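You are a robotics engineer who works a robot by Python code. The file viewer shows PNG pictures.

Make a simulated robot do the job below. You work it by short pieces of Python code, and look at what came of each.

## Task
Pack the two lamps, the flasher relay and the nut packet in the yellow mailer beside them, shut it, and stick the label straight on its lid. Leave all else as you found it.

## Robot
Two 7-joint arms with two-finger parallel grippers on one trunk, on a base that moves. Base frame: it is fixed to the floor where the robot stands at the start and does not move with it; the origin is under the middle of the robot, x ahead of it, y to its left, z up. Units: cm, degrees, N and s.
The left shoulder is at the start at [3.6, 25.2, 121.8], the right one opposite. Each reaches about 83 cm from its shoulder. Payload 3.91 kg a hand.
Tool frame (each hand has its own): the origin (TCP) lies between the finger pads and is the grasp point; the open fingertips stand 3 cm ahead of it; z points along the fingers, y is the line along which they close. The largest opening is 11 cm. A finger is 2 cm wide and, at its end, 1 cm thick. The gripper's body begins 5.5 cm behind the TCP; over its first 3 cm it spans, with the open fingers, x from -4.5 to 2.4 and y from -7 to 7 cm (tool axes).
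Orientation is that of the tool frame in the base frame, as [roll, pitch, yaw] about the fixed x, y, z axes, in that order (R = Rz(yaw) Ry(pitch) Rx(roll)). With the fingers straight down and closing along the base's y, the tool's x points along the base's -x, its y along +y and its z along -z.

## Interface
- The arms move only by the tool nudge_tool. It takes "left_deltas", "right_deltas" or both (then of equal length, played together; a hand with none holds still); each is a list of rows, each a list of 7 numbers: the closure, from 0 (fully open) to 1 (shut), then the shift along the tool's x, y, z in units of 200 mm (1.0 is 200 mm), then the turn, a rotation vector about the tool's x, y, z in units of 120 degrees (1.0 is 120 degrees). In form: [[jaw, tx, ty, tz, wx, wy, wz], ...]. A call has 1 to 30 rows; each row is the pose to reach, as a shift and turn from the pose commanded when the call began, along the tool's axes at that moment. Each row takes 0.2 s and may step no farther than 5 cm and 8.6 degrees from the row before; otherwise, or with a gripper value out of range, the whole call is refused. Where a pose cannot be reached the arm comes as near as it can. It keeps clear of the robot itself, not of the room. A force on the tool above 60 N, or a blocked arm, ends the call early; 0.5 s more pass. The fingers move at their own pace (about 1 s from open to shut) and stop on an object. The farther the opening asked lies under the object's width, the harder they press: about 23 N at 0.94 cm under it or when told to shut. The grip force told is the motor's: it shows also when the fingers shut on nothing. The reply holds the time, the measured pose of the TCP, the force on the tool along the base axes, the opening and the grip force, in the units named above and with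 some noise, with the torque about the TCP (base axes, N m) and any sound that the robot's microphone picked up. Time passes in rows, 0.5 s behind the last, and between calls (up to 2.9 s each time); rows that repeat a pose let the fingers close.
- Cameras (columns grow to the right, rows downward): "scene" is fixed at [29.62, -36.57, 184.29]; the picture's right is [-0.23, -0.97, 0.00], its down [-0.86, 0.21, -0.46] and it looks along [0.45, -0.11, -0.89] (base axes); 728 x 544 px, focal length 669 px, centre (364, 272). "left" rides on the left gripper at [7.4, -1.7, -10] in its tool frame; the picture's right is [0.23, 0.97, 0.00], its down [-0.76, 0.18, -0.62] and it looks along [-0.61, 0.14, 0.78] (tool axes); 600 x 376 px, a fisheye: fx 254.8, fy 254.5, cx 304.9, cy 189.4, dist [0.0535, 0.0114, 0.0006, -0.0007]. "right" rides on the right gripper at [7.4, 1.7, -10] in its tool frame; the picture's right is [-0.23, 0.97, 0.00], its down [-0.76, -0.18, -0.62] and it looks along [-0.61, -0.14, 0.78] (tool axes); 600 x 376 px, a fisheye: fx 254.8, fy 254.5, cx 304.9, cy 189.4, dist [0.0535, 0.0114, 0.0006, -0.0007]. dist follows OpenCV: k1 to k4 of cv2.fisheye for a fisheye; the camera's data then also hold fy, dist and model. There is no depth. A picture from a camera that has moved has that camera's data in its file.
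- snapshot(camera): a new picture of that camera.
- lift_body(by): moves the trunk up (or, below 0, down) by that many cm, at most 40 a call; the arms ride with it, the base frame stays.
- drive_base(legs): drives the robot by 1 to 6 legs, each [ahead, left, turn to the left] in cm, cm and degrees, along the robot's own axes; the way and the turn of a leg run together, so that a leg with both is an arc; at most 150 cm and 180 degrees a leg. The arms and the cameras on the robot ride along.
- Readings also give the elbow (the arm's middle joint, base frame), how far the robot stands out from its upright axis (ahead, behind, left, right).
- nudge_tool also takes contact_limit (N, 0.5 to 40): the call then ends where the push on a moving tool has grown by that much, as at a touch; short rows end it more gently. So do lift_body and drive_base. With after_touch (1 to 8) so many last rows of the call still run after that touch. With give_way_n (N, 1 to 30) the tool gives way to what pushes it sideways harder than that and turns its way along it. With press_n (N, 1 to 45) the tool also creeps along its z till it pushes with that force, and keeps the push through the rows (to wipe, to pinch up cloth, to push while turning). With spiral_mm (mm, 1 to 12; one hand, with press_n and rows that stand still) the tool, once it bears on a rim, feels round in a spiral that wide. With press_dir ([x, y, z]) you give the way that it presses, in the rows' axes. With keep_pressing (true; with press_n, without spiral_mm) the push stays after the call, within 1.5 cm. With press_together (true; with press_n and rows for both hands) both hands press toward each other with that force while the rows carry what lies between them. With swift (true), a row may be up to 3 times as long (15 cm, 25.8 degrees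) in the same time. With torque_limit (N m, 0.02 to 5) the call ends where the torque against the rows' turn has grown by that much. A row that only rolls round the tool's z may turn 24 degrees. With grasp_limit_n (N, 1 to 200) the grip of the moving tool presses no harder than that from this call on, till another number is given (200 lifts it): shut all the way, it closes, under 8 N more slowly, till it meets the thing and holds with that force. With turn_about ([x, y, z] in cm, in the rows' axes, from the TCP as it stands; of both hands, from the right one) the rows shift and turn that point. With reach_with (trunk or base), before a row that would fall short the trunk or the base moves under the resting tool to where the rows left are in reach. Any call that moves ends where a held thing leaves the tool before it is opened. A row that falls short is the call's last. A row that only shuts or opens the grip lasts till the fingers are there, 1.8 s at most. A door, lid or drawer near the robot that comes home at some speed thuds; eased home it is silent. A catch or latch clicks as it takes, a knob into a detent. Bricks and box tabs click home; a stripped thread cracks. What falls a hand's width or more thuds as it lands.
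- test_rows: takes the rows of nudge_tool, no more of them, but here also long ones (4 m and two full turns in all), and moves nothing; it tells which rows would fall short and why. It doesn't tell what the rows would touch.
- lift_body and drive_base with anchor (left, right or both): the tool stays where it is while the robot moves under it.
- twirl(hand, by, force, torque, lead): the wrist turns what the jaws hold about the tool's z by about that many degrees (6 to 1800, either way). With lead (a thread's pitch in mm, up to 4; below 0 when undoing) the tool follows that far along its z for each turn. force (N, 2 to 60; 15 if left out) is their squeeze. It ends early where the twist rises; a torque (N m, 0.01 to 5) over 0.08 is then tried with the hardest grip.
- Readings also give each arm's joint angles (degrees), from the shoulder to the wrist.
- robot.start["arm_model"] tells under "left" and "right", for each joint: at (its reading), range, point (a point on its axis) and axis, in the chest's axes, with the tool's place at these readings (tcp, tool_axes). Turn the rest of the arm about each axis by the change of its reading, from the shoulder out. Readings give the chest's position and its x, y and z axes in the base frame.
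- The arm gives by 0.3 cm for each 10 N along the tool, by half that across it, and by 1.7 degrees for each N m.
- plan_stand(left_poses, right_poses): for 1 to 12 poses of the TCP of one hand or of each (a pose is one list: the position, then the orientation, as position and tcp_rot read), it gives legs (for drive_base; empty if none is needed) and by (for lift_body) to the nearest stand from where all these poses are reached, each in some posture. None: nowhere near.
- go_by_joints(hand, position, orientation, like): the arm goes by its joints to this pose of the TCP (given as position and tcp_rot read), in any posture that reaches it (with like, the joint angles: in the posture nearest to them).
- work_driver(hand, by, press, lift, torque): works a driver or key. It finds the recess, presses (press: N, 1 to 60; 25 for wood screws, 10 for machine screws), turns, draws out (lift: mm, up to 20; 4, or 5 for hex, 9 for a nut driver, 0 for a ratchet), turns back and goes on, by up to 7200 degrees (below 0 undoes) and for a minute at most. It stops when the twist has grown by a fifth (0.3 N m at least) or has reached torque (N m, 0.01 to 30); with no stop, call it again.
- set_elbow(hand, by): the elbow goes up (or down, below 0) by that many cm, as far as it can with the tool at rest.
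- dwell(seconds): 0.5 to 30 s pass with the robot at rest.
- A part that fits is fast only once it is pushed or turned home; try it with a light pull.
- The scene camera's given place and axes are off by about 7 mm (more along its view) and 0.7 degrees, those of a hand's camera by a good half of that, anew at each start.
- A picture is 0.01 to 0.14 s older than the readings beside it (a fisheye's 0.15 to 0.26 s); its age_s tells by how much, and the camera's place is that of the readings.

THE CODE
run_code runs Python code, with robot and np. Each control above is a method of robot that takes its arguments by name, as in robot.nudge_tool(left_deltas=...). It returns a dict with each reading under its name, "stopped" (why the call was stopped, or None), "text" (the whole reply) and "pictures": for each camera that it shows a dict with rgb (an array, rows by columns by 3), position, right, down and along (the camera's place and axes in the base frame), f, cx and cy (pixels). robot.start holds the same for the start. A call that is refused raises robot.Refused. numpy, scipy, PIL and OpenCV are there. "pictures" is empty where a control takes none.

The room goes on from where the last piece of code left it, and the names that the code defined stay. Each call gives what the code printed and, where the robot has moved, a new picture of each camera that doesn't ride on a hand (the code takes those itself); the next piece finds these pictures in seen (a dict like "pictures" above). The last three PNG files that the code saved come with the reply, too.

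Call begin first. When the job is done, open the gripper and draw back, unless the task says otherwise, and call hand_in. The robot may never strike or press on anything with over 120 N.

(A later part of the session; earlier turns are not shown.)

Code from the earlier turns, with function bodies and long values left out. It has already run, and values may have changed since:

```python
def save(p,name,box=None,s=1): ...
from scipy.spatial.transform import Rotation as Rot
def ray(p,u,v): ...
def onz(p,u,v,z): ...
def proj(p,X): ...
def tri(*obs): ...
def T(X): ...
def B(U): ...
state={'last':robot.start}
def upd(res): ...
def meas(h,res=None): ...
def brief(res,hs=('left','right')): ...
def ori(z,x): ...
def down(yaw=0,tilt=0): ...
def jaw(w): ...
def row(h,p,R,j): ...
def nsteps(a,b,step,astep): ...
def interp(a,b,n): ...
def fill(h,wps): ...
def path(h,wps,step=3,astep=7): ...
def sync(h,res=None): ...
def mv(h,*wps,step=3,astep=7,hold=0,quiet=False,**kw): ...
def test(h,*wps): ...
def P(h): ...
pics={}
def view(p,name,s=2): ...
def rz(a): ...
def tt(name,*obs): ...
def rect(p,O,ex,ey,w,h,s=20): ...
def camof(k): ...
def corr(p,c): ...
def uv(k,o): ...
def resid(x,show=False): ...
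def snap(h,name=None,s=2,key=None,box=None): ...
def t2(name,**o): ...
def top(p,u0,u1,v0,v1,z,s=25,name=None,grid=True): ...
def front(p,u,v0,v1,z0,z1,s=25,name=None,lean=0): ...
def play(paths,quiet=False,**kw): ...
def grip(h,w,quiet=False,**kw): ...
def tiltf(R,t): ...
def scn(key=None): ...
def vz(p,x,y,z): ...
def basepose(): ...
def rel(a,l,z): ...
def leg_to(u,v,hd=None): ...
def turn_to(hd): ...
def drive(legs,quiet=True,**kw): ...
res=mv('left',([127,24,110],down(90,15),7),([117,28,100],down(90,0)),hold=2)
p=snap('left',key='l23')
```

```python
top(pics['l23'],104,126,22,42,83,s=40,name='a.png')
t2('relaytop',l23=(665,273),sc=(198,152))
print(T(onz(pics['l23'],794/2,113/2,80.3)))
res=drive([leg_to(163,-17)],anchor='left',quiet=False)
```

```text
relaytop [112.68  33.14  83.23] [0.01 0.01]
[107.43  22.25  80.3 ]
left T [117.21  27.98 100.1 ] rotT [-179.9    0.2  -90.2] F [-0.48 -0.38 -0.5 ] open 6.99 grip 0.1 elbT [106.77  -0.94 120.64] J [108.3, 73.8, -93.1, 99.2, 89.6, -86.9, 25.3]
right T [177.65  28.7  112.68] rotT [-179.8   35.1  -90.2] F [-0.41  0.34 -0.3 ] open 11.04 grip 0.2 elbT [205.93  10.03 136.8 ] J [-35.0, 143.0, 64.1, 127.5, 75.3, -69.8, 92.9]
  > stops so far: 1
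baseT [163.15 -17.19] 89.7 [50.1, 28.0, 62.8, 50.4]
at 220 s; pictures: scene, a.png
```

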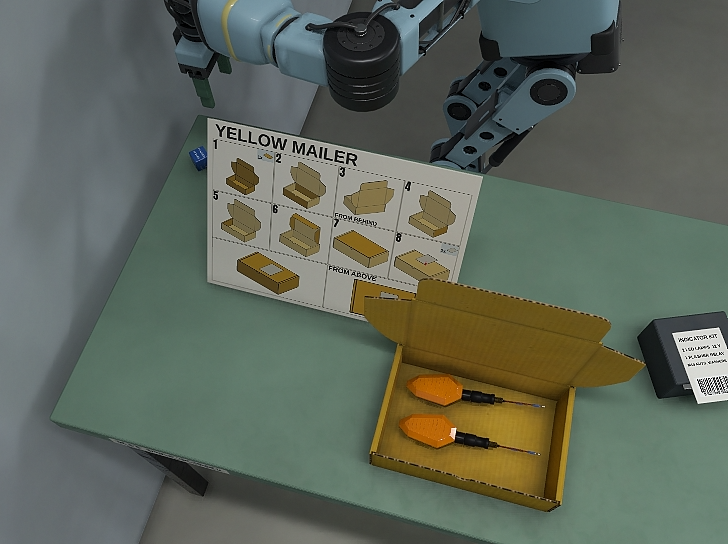

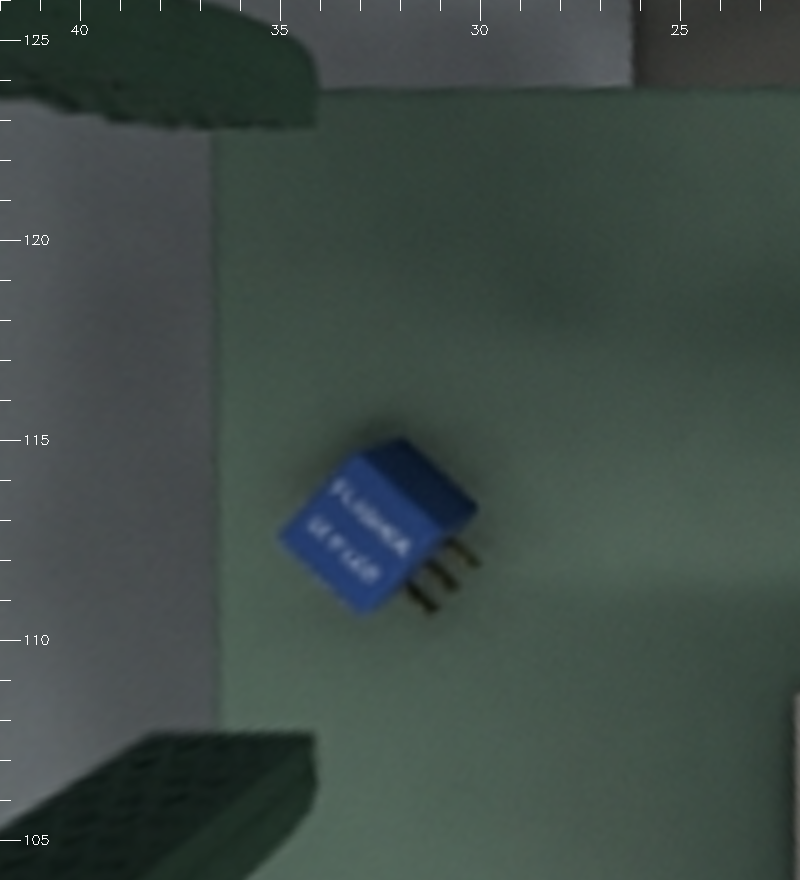

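```python
for q in [(62,100),(300,99),(495,120)]: print(T(onz(pics['l23'],q[0]/2,q[1]/2,0)))
for u,v in [(352,0),(300,135),(165,478),(140,544)]: print('wall',T(onz(pics['sc'],u,v,0)))
res=upd(robot.set_elbow(hand='left',by=6)); sync('left'); brief(res,['left'])
res=mv('left',([113,31,95],down(45,0),5.5),step=1.5,astep=5,hold=2)
p=snap('left',key='l24'); top(p,104,126,22,42,83,s=40,name='a.png');
```

```text
[264.75  44.65   0.  ]
[184.15  43.82   0.  ]
[138.46  43.67   0.  ]
wall [254.35  44.11   0.  ]
wall [184.47  43.43   0.  ]
wall [63.84 43.    0.  ]
wall [46.81 42.69  0.  ]
left T [117.26  27.96 100.04] rotT [-179.9    0.1  -90.2] F [-0.09 -0.05 -0.8 ] open 6.99 grip 0.1 elbT [107.25  -0.58 126.67] J [139.6, 69.1, -133.7, 99.0, 99.0, -74.8, 24.4]
  > stops so far: 1
left T [113.06  31.07  94.92] rotT [-179.9    0.  -135. ] F [-0.44 -0.24 -0.7 ] open 5.49 grip 0.0 elbT [108.14   2.33 123.06] J [126.0, 67.3, -124.3, 85.7, 98.2, -72.1, -29.8]
  > left joints allow a turn about the tool's z of: [140.0, -200.0]
  > stops so far: 1
at 224 s; pictures: scene, a.png
```

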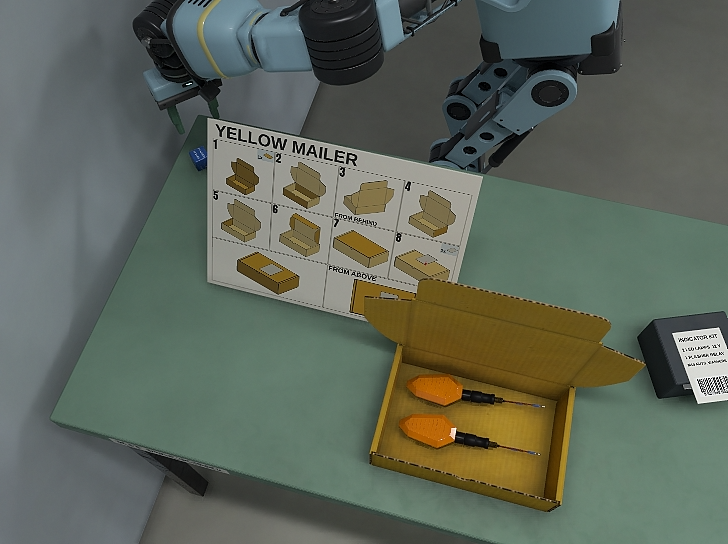

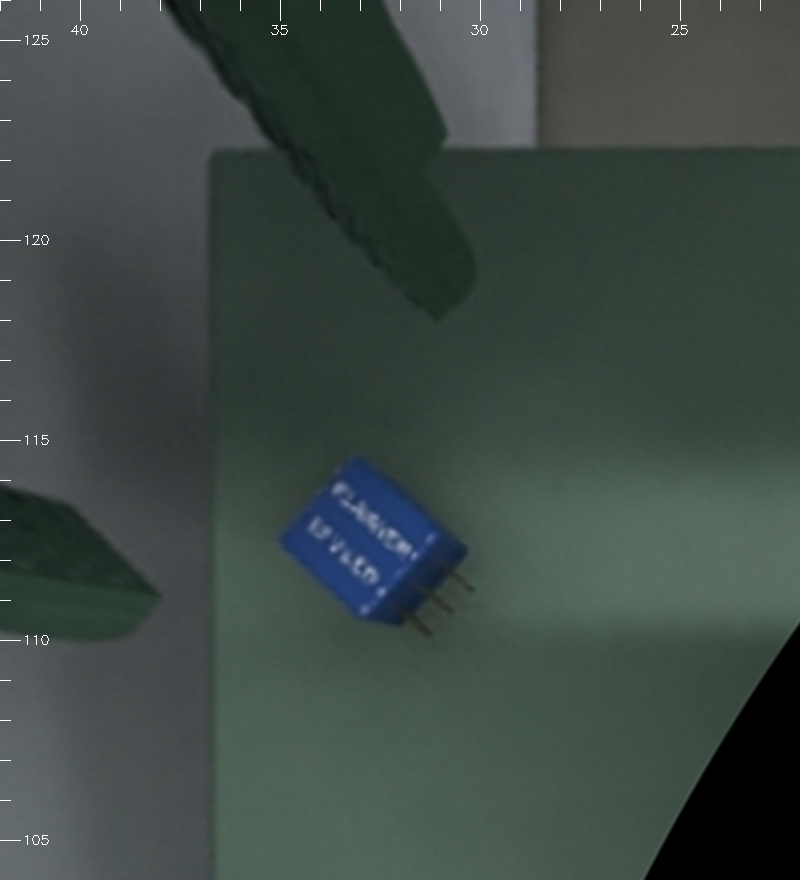

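```python
def clear_sheet(h):
    p,R=meas(h); w=T(p-19*R[:,2]); e=T(state['last'][h+'_elbow'])
    A=w+(e-w)*np.linspace(0,1,40)[:,None]; S=np.array([[103.3,v,106.8] for v in np.linspace(-19.6,22.2,60)])
    d=np.linalg.norm(A[:,None]-S[None],axis=2).min(); print('forearm axis to sheet top',round(d,1),'elbow',e); return d
ok=True
for z in (91,87.5):
    res=mv('left',([112.6,32.9,z],down(45,0)),step=1.2,contact_limit=5,quiet=True)
    if res['bad'] or clear_sheet('left')<9: ok=False;break
if ok:
    res=mv('left',([112.55,33.0,83.6],down(45,0)),step=1,contact_limit=4); clear_sheet('left')
    snap('left','a.png')
```

```text
forearm axis to sheet top 10.8 elbow [109.16   4.57 121.12]
forearm axis to sheet top 9.5 elbow [109.87   5.21 119.59]
left T [112.64  33.08  83.42] rotT [-180.     0.  -135.4] F [0.2  0.68 1.1 ] open 5.49 grip 0.1 elbT [110.61   6.08 117.89] J [104.6, 59.1, -118.3, 71.3, 99.0, -59.3, -35.0]
  > left joints allow a turn about the tool's z of: [130.0, -210.0]
  > stops so far: 1
forearm axis to sheet top 8.7 elbow [110.61   6.08 117.89]
at 230 s; pictures: scene, a.png
```

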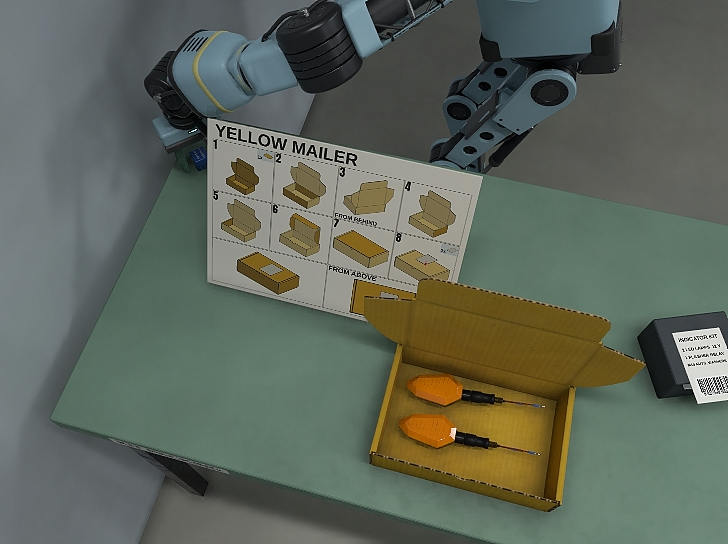

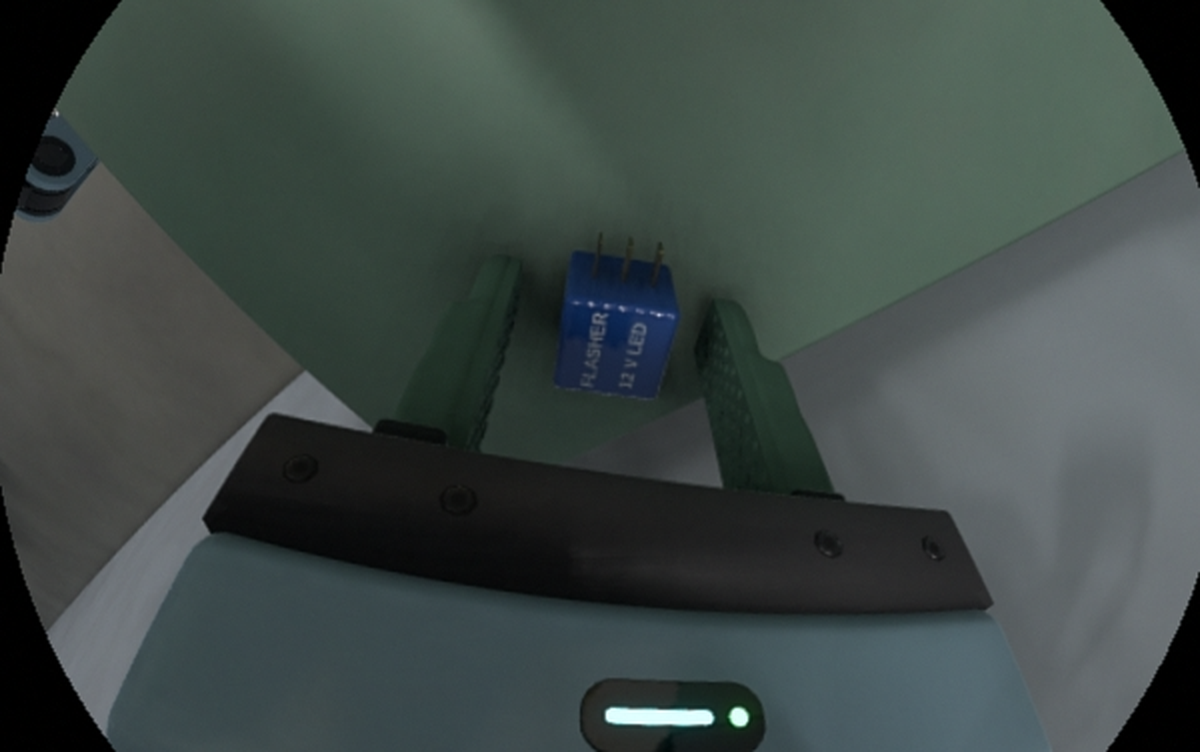

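```python
grip('left',0)
res=mv('left',([112.9,32.9,86],down(45,0)),step=0.8,hold=1)
if not res['bad']:
    res=mv('left',([117,31,97],down(45,0)),([130,27,108],down(70,10)),(rel(44,14,112),down(90,20)),step=2,astep=5)
snap('left','a.png')
```

```text
left T [112.64  33.09  83.44] rotT [-180.     0.  -135.4] F [0.22 0.01 0.6 ] open 2.93 grip 22.6 elbT [110.61   6.08 117.89] J [104.6, 59.1, -118.3, 71.3, 99.0, -59.3, -35.0]
  > left joints allow a turn about the tool's z of: [130.0, -210.0]
  > stops so far: 1
left T [112.93  32.7   86.06] rotT [ 179.9    0.1 -134.9] F [-0.14  0.04 -0.3 ] open 2.89 grip 23.2 elbT [109.91   5.25 119.13] J [110.7, 61.1, -120.7, 75.7, 98.7, -61.7, -32.7]
  > left joints allow a turn about the tool's z of: [140.0, -210.0]
  > stops so far: 1
left T [149.23  26.9  111.88] rotT [179.9  20.  -90.4] F [-0.01  0.22 -0.2 ] open 2.89 grip 22.9 elbT [119.93  11.46 134.23] J [140.3, 37.3, -107.4, 121.5, 92.3, -76.3, 82.2]
  > left joints allow a turn about the tool's z of: [250.0, -90.0]
  > stops so far: 1
at 238 s; pictures: scene, a.png
```

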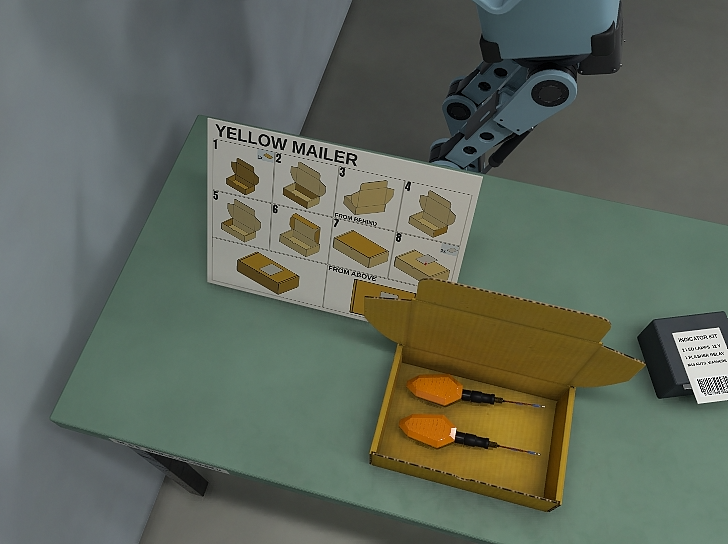

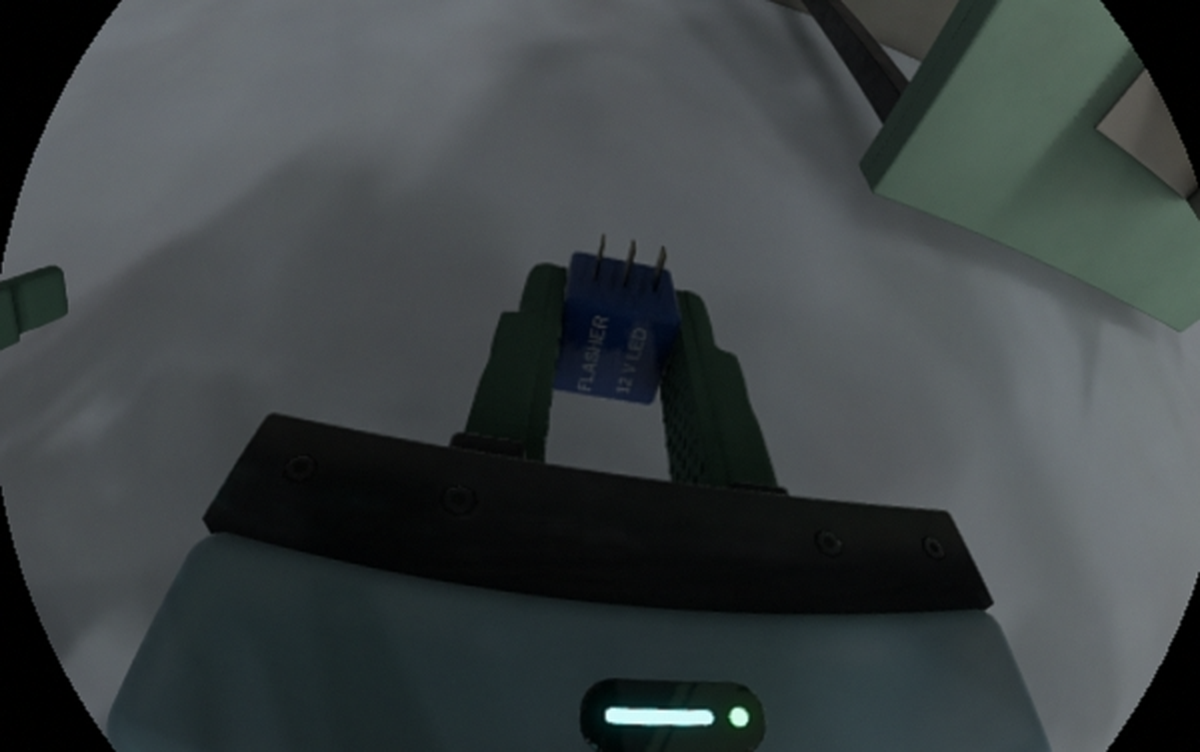

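```python
res=drive([leg_to(178,-34)])
if not res['stopped']: res=drive([turn_to(180)])
if not res['stopped']: res=drive([leg_to(166,-34)],quiet=False)
res=mv('right',([120,-13.5,100],down(180,0)),step=2,hold=2)
p=snap('right','a.png',key='r9'); top(p,100,126,-26,0,82.5,s=35,name='b.png');
```

```text
baseT [177.91 -34.11] 89.5 [48.6, 28.0, 50.1, 50.6]
baseT [178.07 -33.93] 179.79999999999998 [48.6, 28.0, 50.1, 50.5]
left T [120.61 -47.31 111.75] rotT [180.   19.5   0. ] F [-1.67 -0.91 -0.1 ] open 2.89 grip 23.1 elbT [136.34 -76.53 133.95] J [140.3, 37.2, -107.3, 121.3, 92.4, -76.5, 82.7]
right T [118.87 -19.05 112.41] rotT [180.   34.8  -0.3] F [-0.25  0.66 -0.4 ] open 11.04 grip 0.2 elbT [138.3    9.3  136.44] J [-33.3, 142.9, 64.5, 127.7, 76.5, -70.1, 92.5]
  > stops so far: 1
baseT [165.61 -33.85] 179.6 [49.1, 28.0, 50.1, 50.5]
right T [120.44 -13.61 100.2 ] rotT [180.    0.   -0.2] F [-1.08 -1.16  0.5 ] open 11.04 grip 0.2 elbT [135.8   11.36 129.65] J [-48.7, 139.7, 58.8, 111.1, 101.0, -69.4, 64.1]
  > right joints allow a turn about the tool's z of: [110.0, -230.0]
  > stops so far: 1
at 247 s; pictures: scene, a.png, b.png
```

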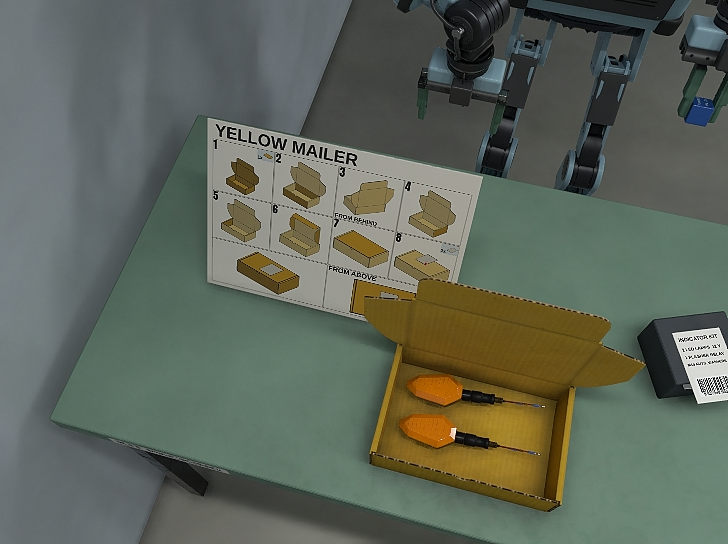

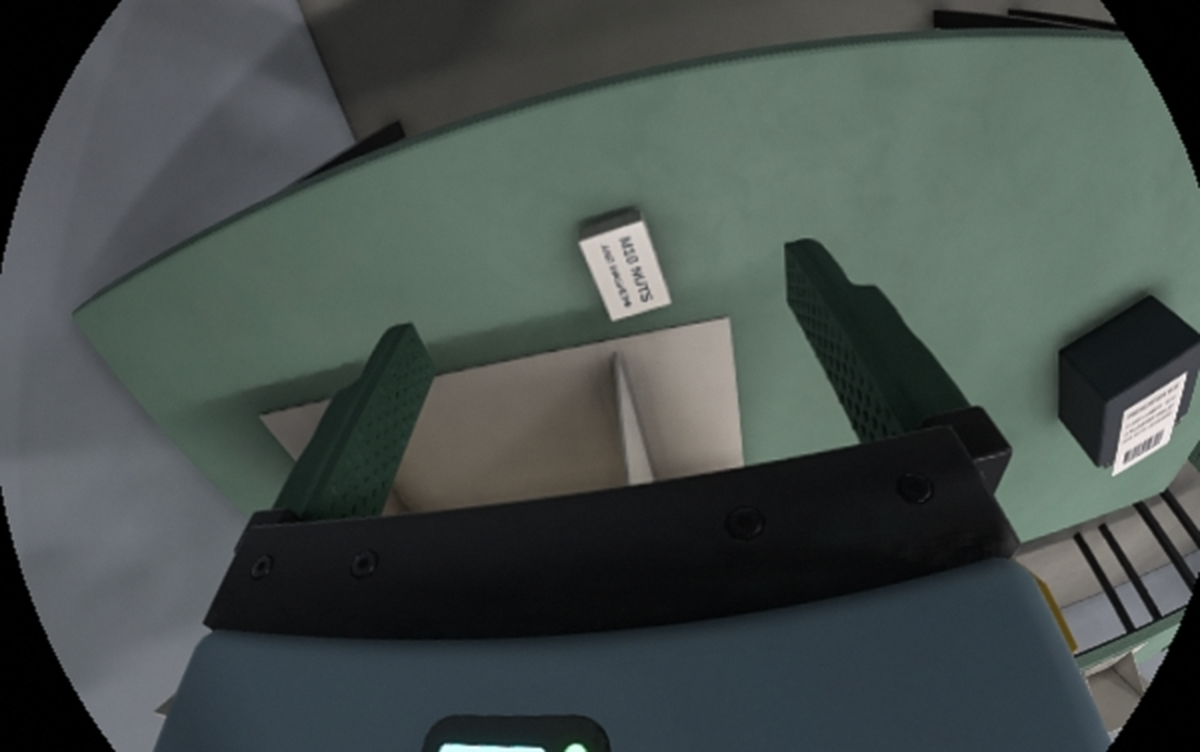

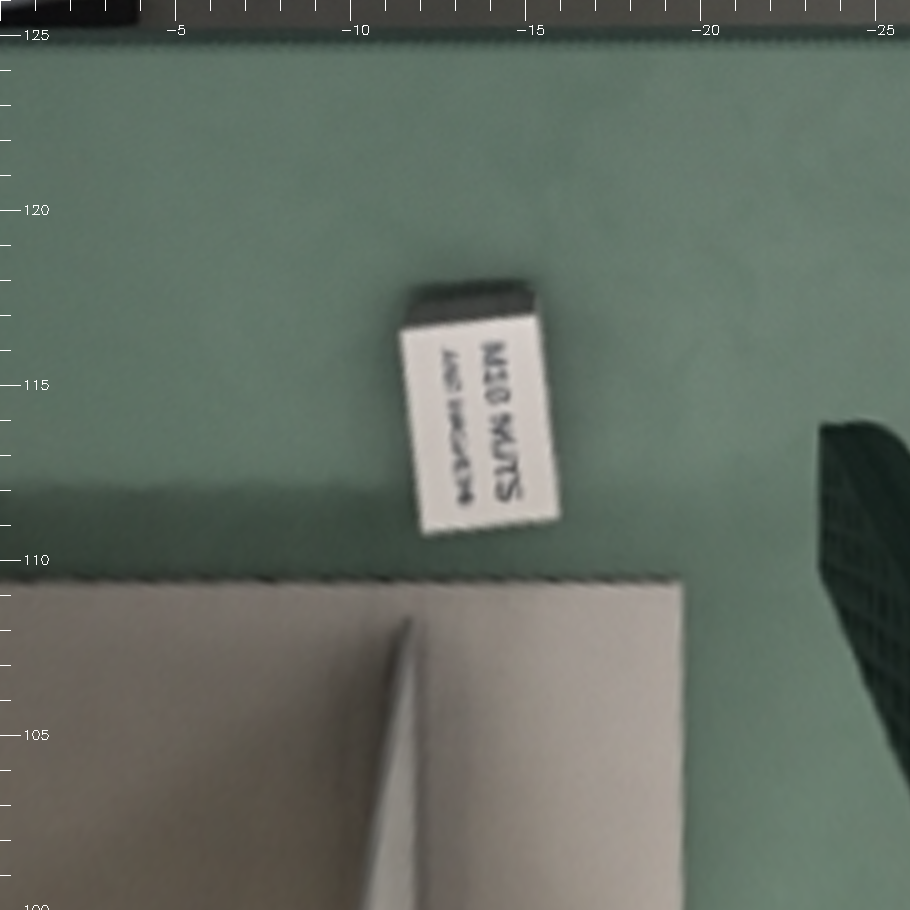

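```python
l3=pics['l3']
t2('c1',r9=(579,242),l3=(678,236)); t2('c2',r9=(643,220),l3=(712,238))
res=mv('right',([116,-13.7,97],down(230,0),8),([113.9,-13.7,92],down(276.6,0)),step=2,hold=2)
clear_sheet('right')
p=snap('right','a.png',key='r10'); top(p,104,124,-24,-4,82.5,s=40,name='b.png');
```

```text
c1 [115.86 -11.28  80.99] [0.04 0.04]
c2 [116.49 -15.37  81.26] [0.01 0.01]
right T [113.89 -13.74  92.08] rotT [-180.    -0.1   96.8] F [-0.54 -1.09  0.8 ] open 7.99 grip 0.1 elbT [132.3    7.69 123.04] J [-62.1, 146.1, 61.5, 93.0, 96.5, -66.2, -41.4]
  > right joints allow a turn about the tool's z of: [210.0, -130.0]
  > stops so far: 1
forearm axis to sheet top 11.4 elbow [132.3    7.69 123.04]
at 251 s; pictures: scene, a.png, b.png
```

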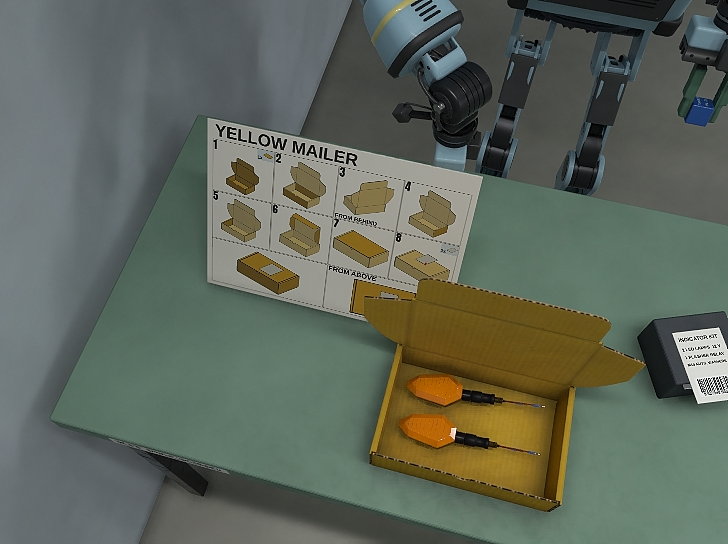

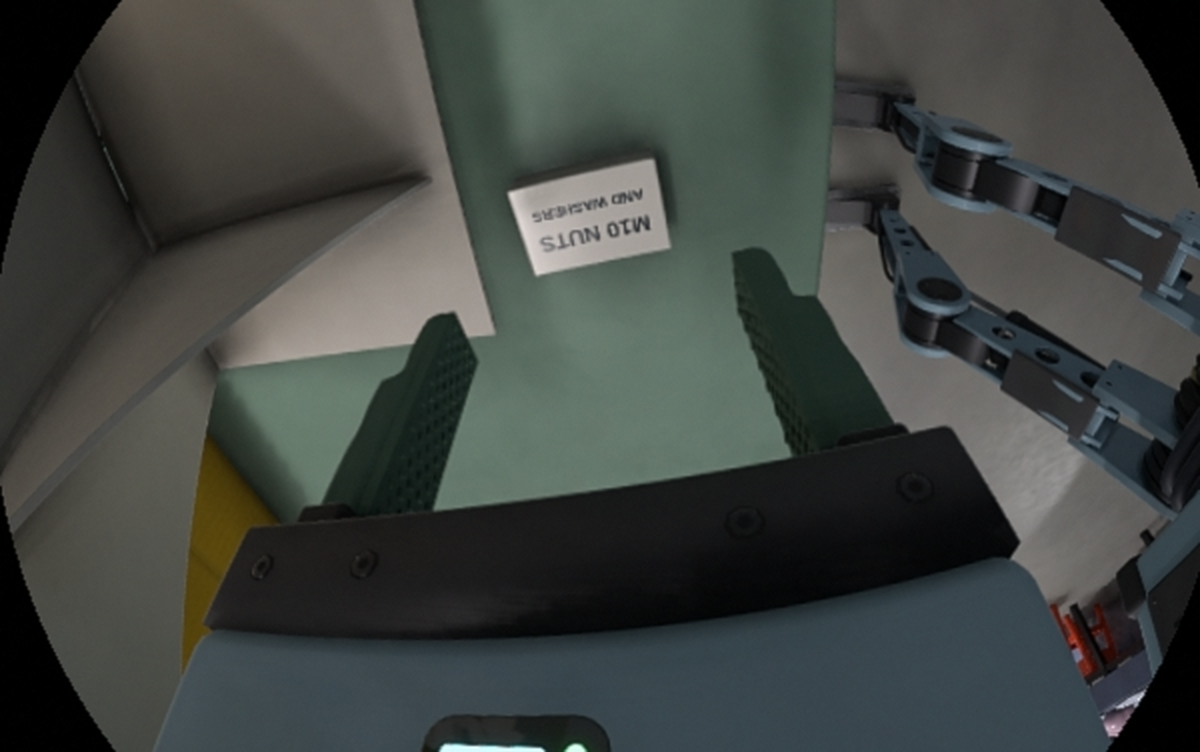

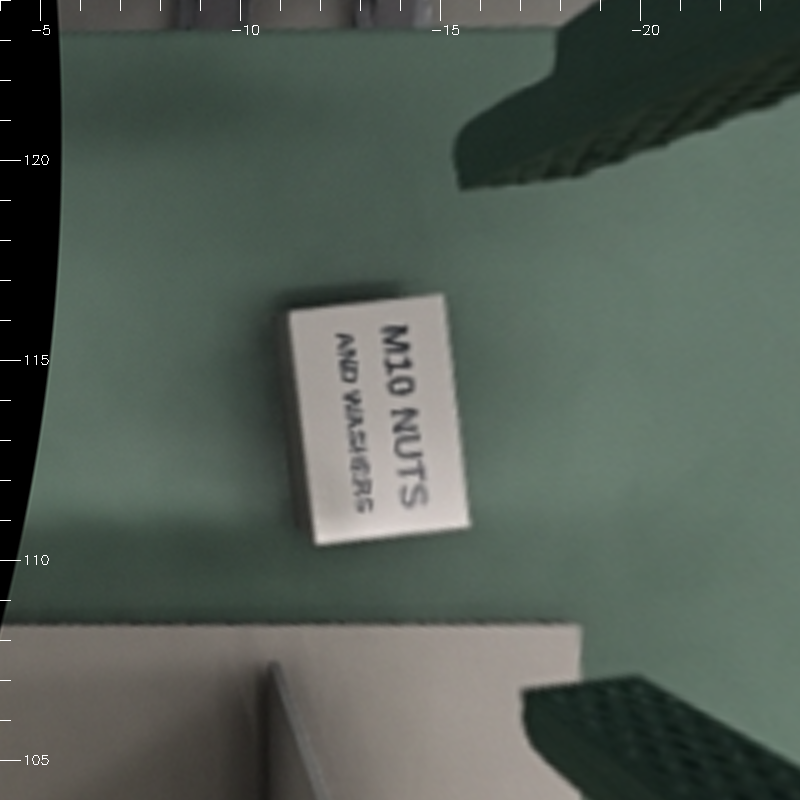

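```python
Rp=down(276.6,0)
res=mv('right',([113.6,-13.65,86.5],Rp,7.8),step=1.5,hold=1,quiet=True)
res=mv('right',([113.6,-13.65,83.35],Rp),step=0.8,contact_limit=4)
if not res['bad']:
    grip('right',0)
    res=mv('right',([113.8,-13.65,85.5],Rp),step=0.7,hold=1)
    snap('right','a.png')
    if not res['bad']:
        res=mv('right',([117,-14,98],Rp),([121,-18,110],down(200,10)),(rel(44,-14,112),down(180,20)),step=2,astep=5)
        snap('right','b.png')
```

```text
right OFF by 2.32 0.4
right T [113.69 -13.44  88.81] rotT [-179.7    0.    96.4] F [ 0.01 -0.22 -0.2 ] open 7.79 grip 0.0 elbT [132.04   7.52 121.23] J [-66.1, 146.7, 61.1, 91.0, 93.6, -63.6, -40.8]
  > right hand out of reach, approached as far as the arm can: row 3 (row 3: joint 1, 2 at its end (1 is at the shoulder); short by 0.8 cm and 0.0 degrees)
  > right joints allow a turn about the tool's z of: [210.0, -130.0]
  > stops so far: 1
right OFF by 5.15 0.4
right T [113.87 -13.38  88.49] rotT [-179.7    0.1   96.4] F [-0.55  0.38 -0.1 ] open 7.79 grip 0.0 elbT [131.88   7.4  121.05] J [-66.3, 146.8, 61.0, 90.8, 93.5, -63.4, -40.8]
  > right hand out of reach, approached as far as the arm can: row 1 (row 1: joint 1, 2 at its end (1 is at the shoulder); short by 0.6 cm and 0.0 degrees)
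  > right joints allow a turn about the tool's z of: [210.0, -130.0]
  > stops so far: 1
at 253 s; pictures: scene
```

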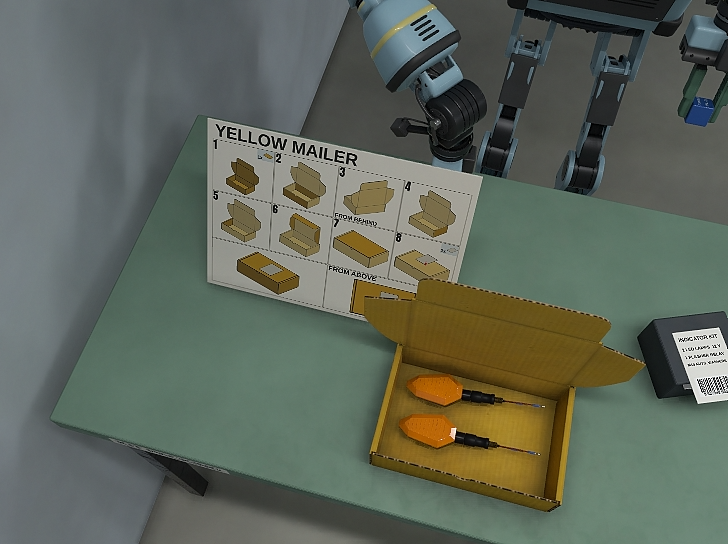

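```python
res=mv('right',([118,-14,100],Rp),([121,-16,110],down(200,10)),step=2,astep=6,quiet=True)
res=drive([leg_to(190,-40)])
def goj(h,pos,R,like=None):
    kw={} if like is None else dict(like=[float(a) for a in like])
    res=upd(robot.go_by_joints(hand=h,position=[float(a) for a in B(pos)],orientation=[float(a) for a in Rot.from_matrix(R).as_euler('xyz',degrees=True)],**kw))
    sync(h); brief(res,[h]); return res
try:
    res=goj('right',rel(46,-24,102),down(180,10),like=[105,45,-90,105,80,-85,55])
except robot.Refused as e: print(e)
```

```text
baseT [189.56 -39.58] 179.79999999999998 [48.1, 28.0, 50.1, 53.1]
right T [143.54 -15.4  102.  ] rotT [180.   10.   -0.2] F [-0.64 -0.92  0.3 ] open 7.79 grip 0.0 elbT [163.57  10.19 118.85] J [104.8, 53.5, -83.7, 116.8, 80.1, -89.1, 62.8]
  > stops so far: 1
at 265 s; pictures: scene
```

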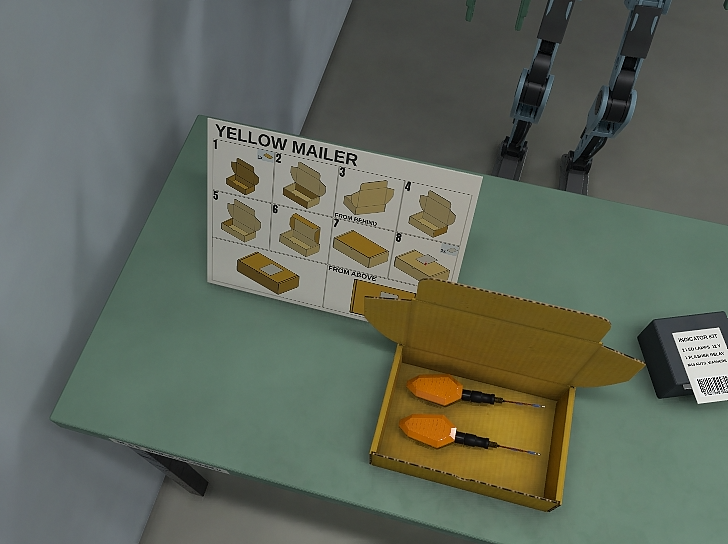

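```python
res=drive([leg_to(165,-36)])
test('right',([116,-13.7,97],down(230,0)),([113.6,-13.65,90],Rp),([113.6,-13.65,83.3],Rp))
res=mv('right',([116,-13.7,97],down(230,0),7.8),([113.6,-13.65,90],Rp),step=2,hold=2)
p=snap('right',key='r11'); top(p,104,124,-24,-4,81.9,s=40,name='b.png');
```

```text
baseT [164.96 -36.26] 179.79999999999998 [49.6, 28.0, 50.1, 56.9]
every row is in reach
right T [113.53 -13.84  90.08] rotT [-179.9    0.    96.8] F [0.01 1.03 0.1 ] open 7.79 grip 0.0 elbT [134.4    8.44 114.66] J [97.6, 40.5, -92.2, 92.6, 80.5, -80.6, -44.0]
  > right joints allow a turn about the tool's z of: [220.0, -120.0]
  > stops so far: 1
at 271 s; pictures: scene, b.png
```

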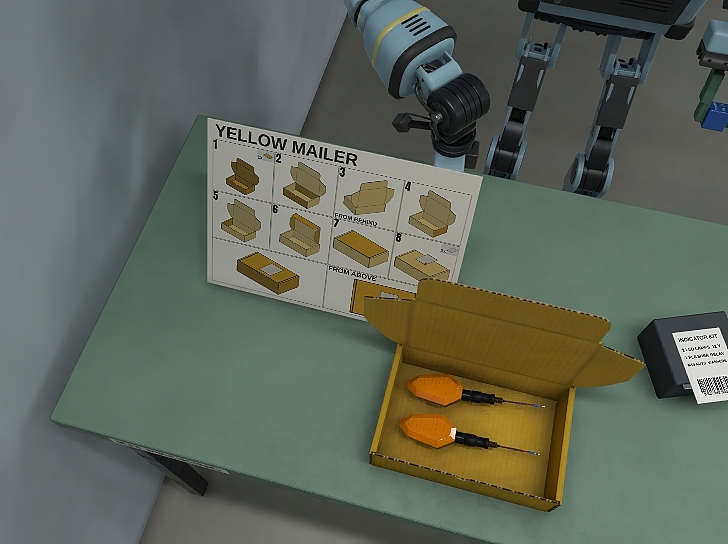

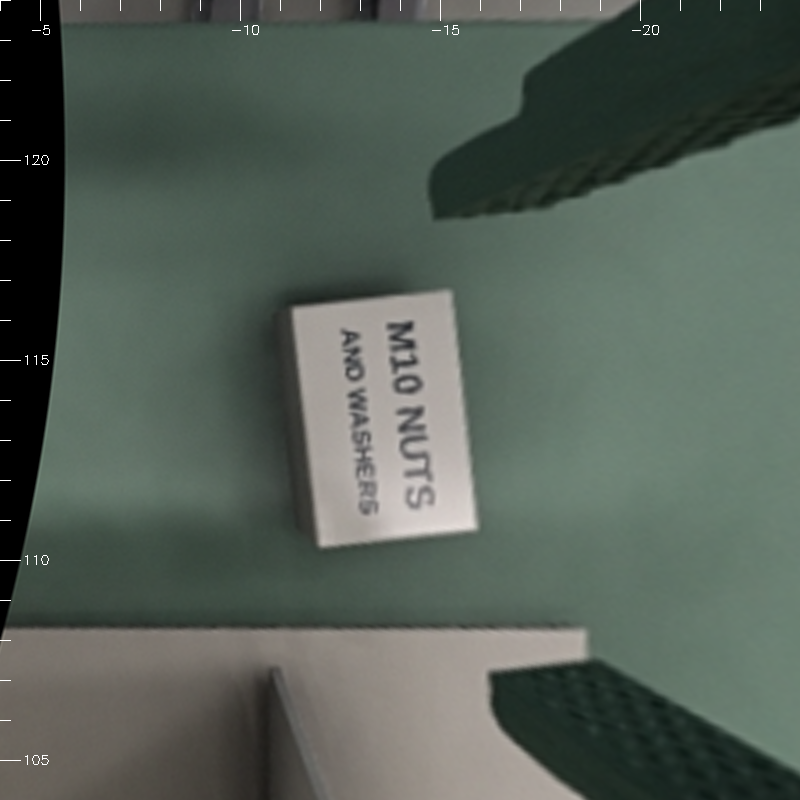

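```python
res=mv('right',([113.55,-13.62,86.5],Rp,7.8),step=1.5,hold=1,quiet=True)
if not res['bad']: res=mv('right',([113.55,-13.62,83.35],Rp),step=0.8,contact_limit=4)
if not res['bad']:
    grip('right',0)
    res=mv('right',([113.8,-13.65,85.5],Rp),step=0.7,hold=1)
    snap('right','a.png')
    if not res['bad']:
        res=mv('right',([117,-14,98],Rp),([121,-18,108],down(200,10)),(rel(44,-14,110),down(180,20)),step=2,astep=5)
        snap('right','b.png')
```

```text
right T [113.71 -13.54  83.38] rotT [179.8   0.   96.3] F [ 0.44  0.24 -0.6 ] open 7.79 grip 0.0 elbT [134.66   7.53 111.09] J [91.1, 38.1, -93.6, 86.8, 76.2, -74.8, -45.6]
  > right joints allow a turn about the tool's z of: [220.0, -120.0]
  > stops so far: 1
right T [113.72 -13.55  83.37] rotT [179.8   0.   96.3] F [ 0.9  -0.19  1.3 ] open 5.93 grip 23.2 elbT [134.66   7.53 111.09] J [91.1, 38.1, -93.6, 86.9, 76.2, -74.8, -45.5]
  > right joints allow a turn about the tool's z of: [220.0, -120.0]
  > stops so far: 1
right T [113.49 -13.77  85.47] rotT [179.8   0.1  96.3] F [ 0.01 -0.22 -0.7 ] open 5.93 grip 22.5 elbT [134.05   7.62 112.43] J [93.5, 38.8, -93.9, 88.8, 77.9, -76.3, -44.7]
  > right joints allow a turn about the tool's z of: [220.0, -120.0]
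  > stops so far: 1
right T [121.14 -21.85 109.98] rotT [-179.8   19.9   -0. ] F [ 0.07  0.49 -0.2 ] open 5.93 grip 22.5 elbT [133.64   8.29 123.53] J [115.2, 39.4, -82.6, 123.2, 80.3, -94.6, 82.3]
  > right joints allow a turn about the tool's z of: [90.0, -250.0]
  > stops so far: 1
at 282 s; pictures: scene, a.png, b.png
```

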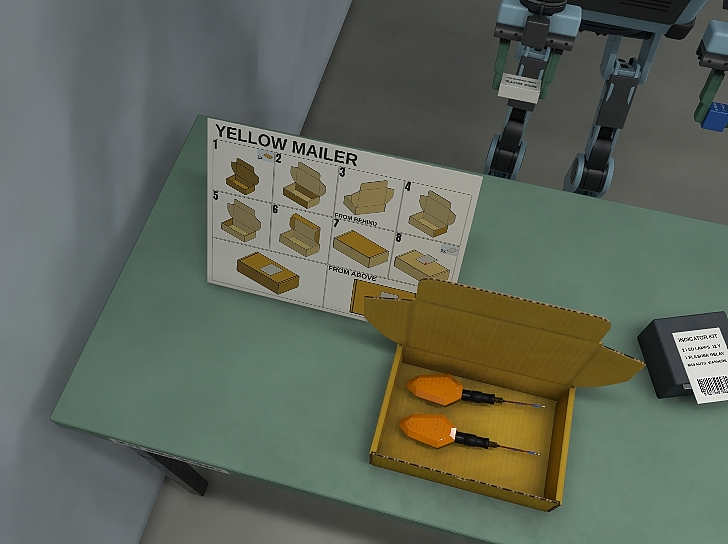

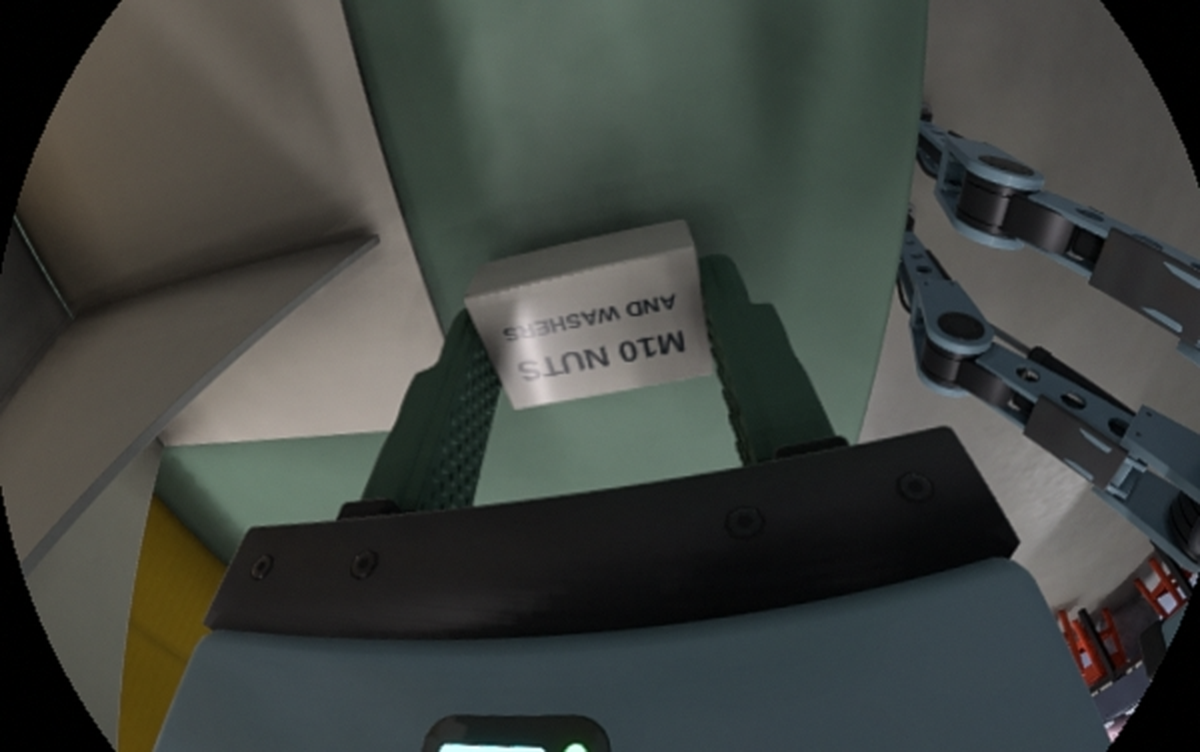

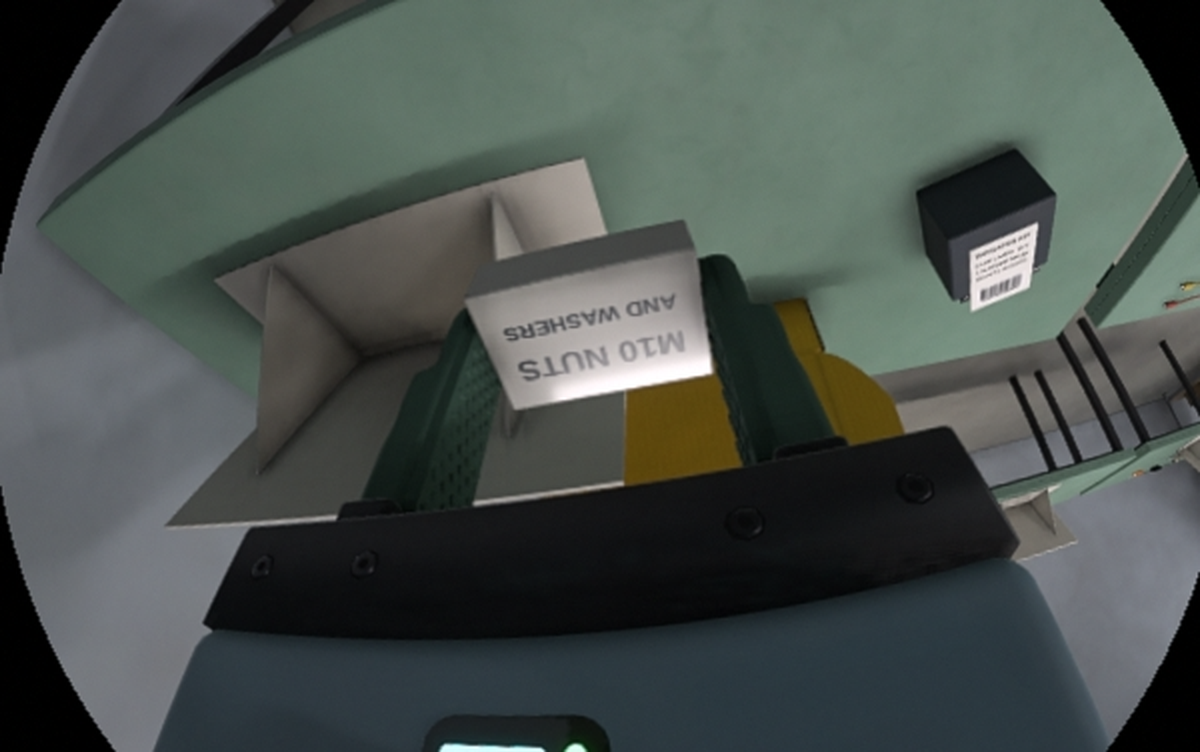

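```python
def route(pts):
    for u,v,hd in pts:
        if hd is not None:
            res=drive([turn_to(hd)])
            if res['stopped']: return res
            if abs(turn_to(hd)[2])>1: res=drive([turn_to(hd)])
        if u is not None:
            res=drive([leg_to(u,v)])
            if res['stopped']: return res
    print('open',res['left_opening'],res['right_opening'])
    return res
res=route([(208,-45,None),(208,-185,-90),(208,-325,-90),(208,-457,-90),(100,-457,180),(-7,-457,180),(None,None,90)])
p=snap('left'); view(p,'a.png')
```

```text
baseT [208.42 -45.41] 179.79999999999998 [46.6, 28.0, 50.1, 50.8]
baseT [208.3  -44.65] -90.1 [46.4, 28.0, 50.1, 50.7]
baseT [ 208.89 -182.8 ] -89.19999999999999 [46.3, 28.0, 50.1, 50.8]
baseT [ 209.31 -182.94] -90.19999999999999 [46.4, 28.0, 50.1, 50.7]
baseT [ 207.79 -324.95] -89.80000000000001 [46.4, 28.0, 50.1, 50.8]
baseT [ 207.79 -324.95] -90.0 [46.4, 28.0, 50.1, 50.8]
baseT [ 208.71 -455.47] -89.1 [46.3, 28.0, 50.1, 50.8]
baseT [ 209.01 -455.68] 180.7 [46.4, 28.0, 50.1, 50.8]
baseT [  98.38 -458.2 ] 181.79999999999998 [46.4, 28.0, 50.1, 50.8]
baseT [  98.64 -457.99] 179.9 [46.4, 28.0, 50.0, 50.8]
baseT [  -6.35 -456.19] 178.9 [46.3, 28.0, 50.1, 50.8]
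baseT [  -6.46 -456.21] 89.80000000000001 [46.4, 28.0, 50.1, 50.8]
open 2.89 5.93
at 332 s; pictures: scene, a.png
```

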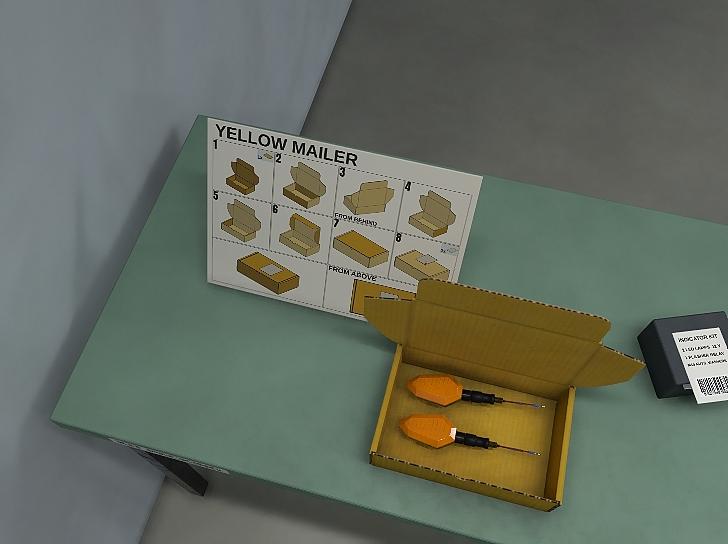

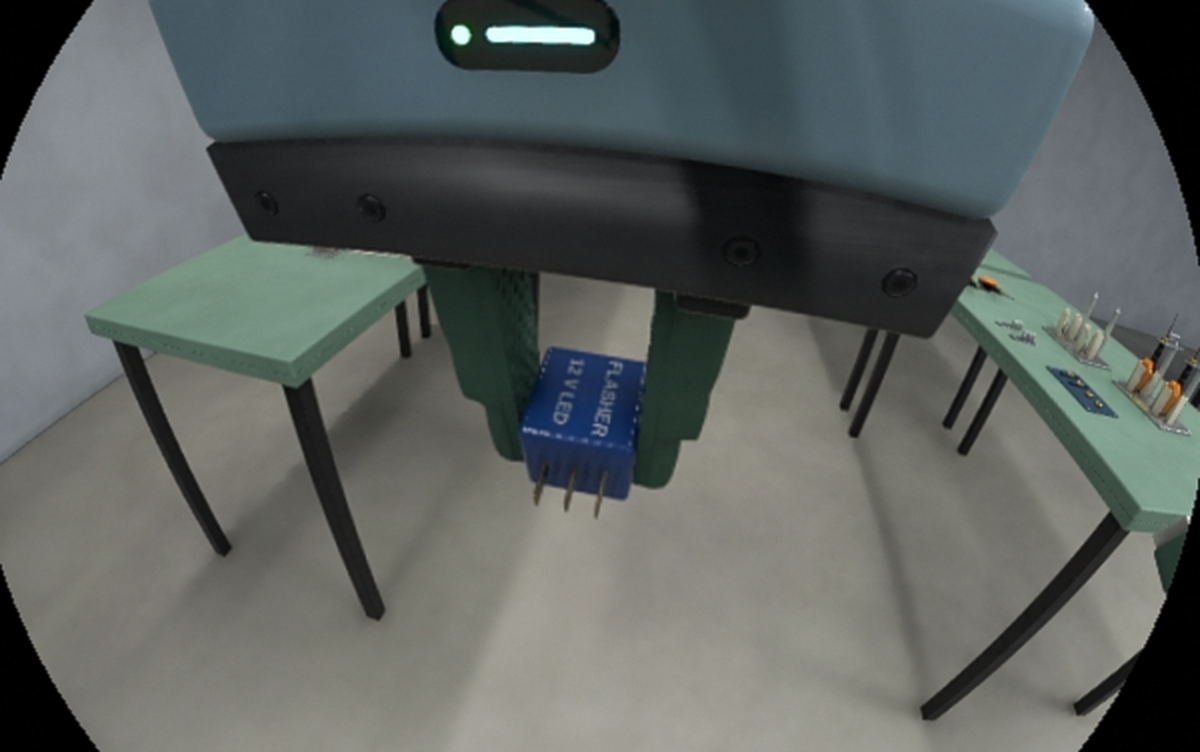

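```python
res=route([(-7,-315,None),(-7,-175,90),(-7,-35,90),(25,-27,0),(None,None,0)])
brief(res)
top(scn('s2'),62,88,-46,-8,83.6,s=30,name='c.png');
```

```text
baseT [  -5.33 -315.7 ] 88.30000000000001 [46.4, 28.0, 50.1, 50.7]
baseT [  -4.86 -316.33] 90.0 [46.4, 28.0, 50.2, 50.7]
baseT [  -5.63 -175.82] 88.7 [46.3, 28.0, 50.1, 50.8]
baseT [  -5.96 -175.97] 89.80000000000001 [46.4, 28.0, 50.1, 50.8]
baseT [ -9.12 -34.64] 91.7 [46.3, 28.0, 50.1, 50.8]
baseT [ -9.57 -34.38] 0.5 [46.4, 28.0, 50.1, 50.7]
baseT [ 25.41 -26.5 ] 0.20000000000000284 [46.5, 28.0, 50.1, 50.8]
baseT [ 25.42 -26.5 ] 0.0 [46.4, 28.0, 50.1, 50.8]
open 2.89 5.93
left T [ 69.71 -13.23 111.95] rotT [ 179.9   20.  -179.8] F [ 0.91  0.84 -1.  ] open 2.89 grip 23.0 elbT [ 54.35  15.73 134.07] J [140.3, 37.2, -107.4, 121.4, 92.3, -76.4, 82.8]
right T [ 69.41 -41.07 110.03] rotT [ 179.9   20.3 -179.6] F [-0.28  0.3  -0.4 ] open 5.93 grip 22.6 elbT [ 57.13 -71.03 123.42] J [115.2, 39.6, -82.5, 123.4, 80.0, -94.4, 82.3]
  > stops so far: 1
at 363 s; pictures: scene, c.png
```

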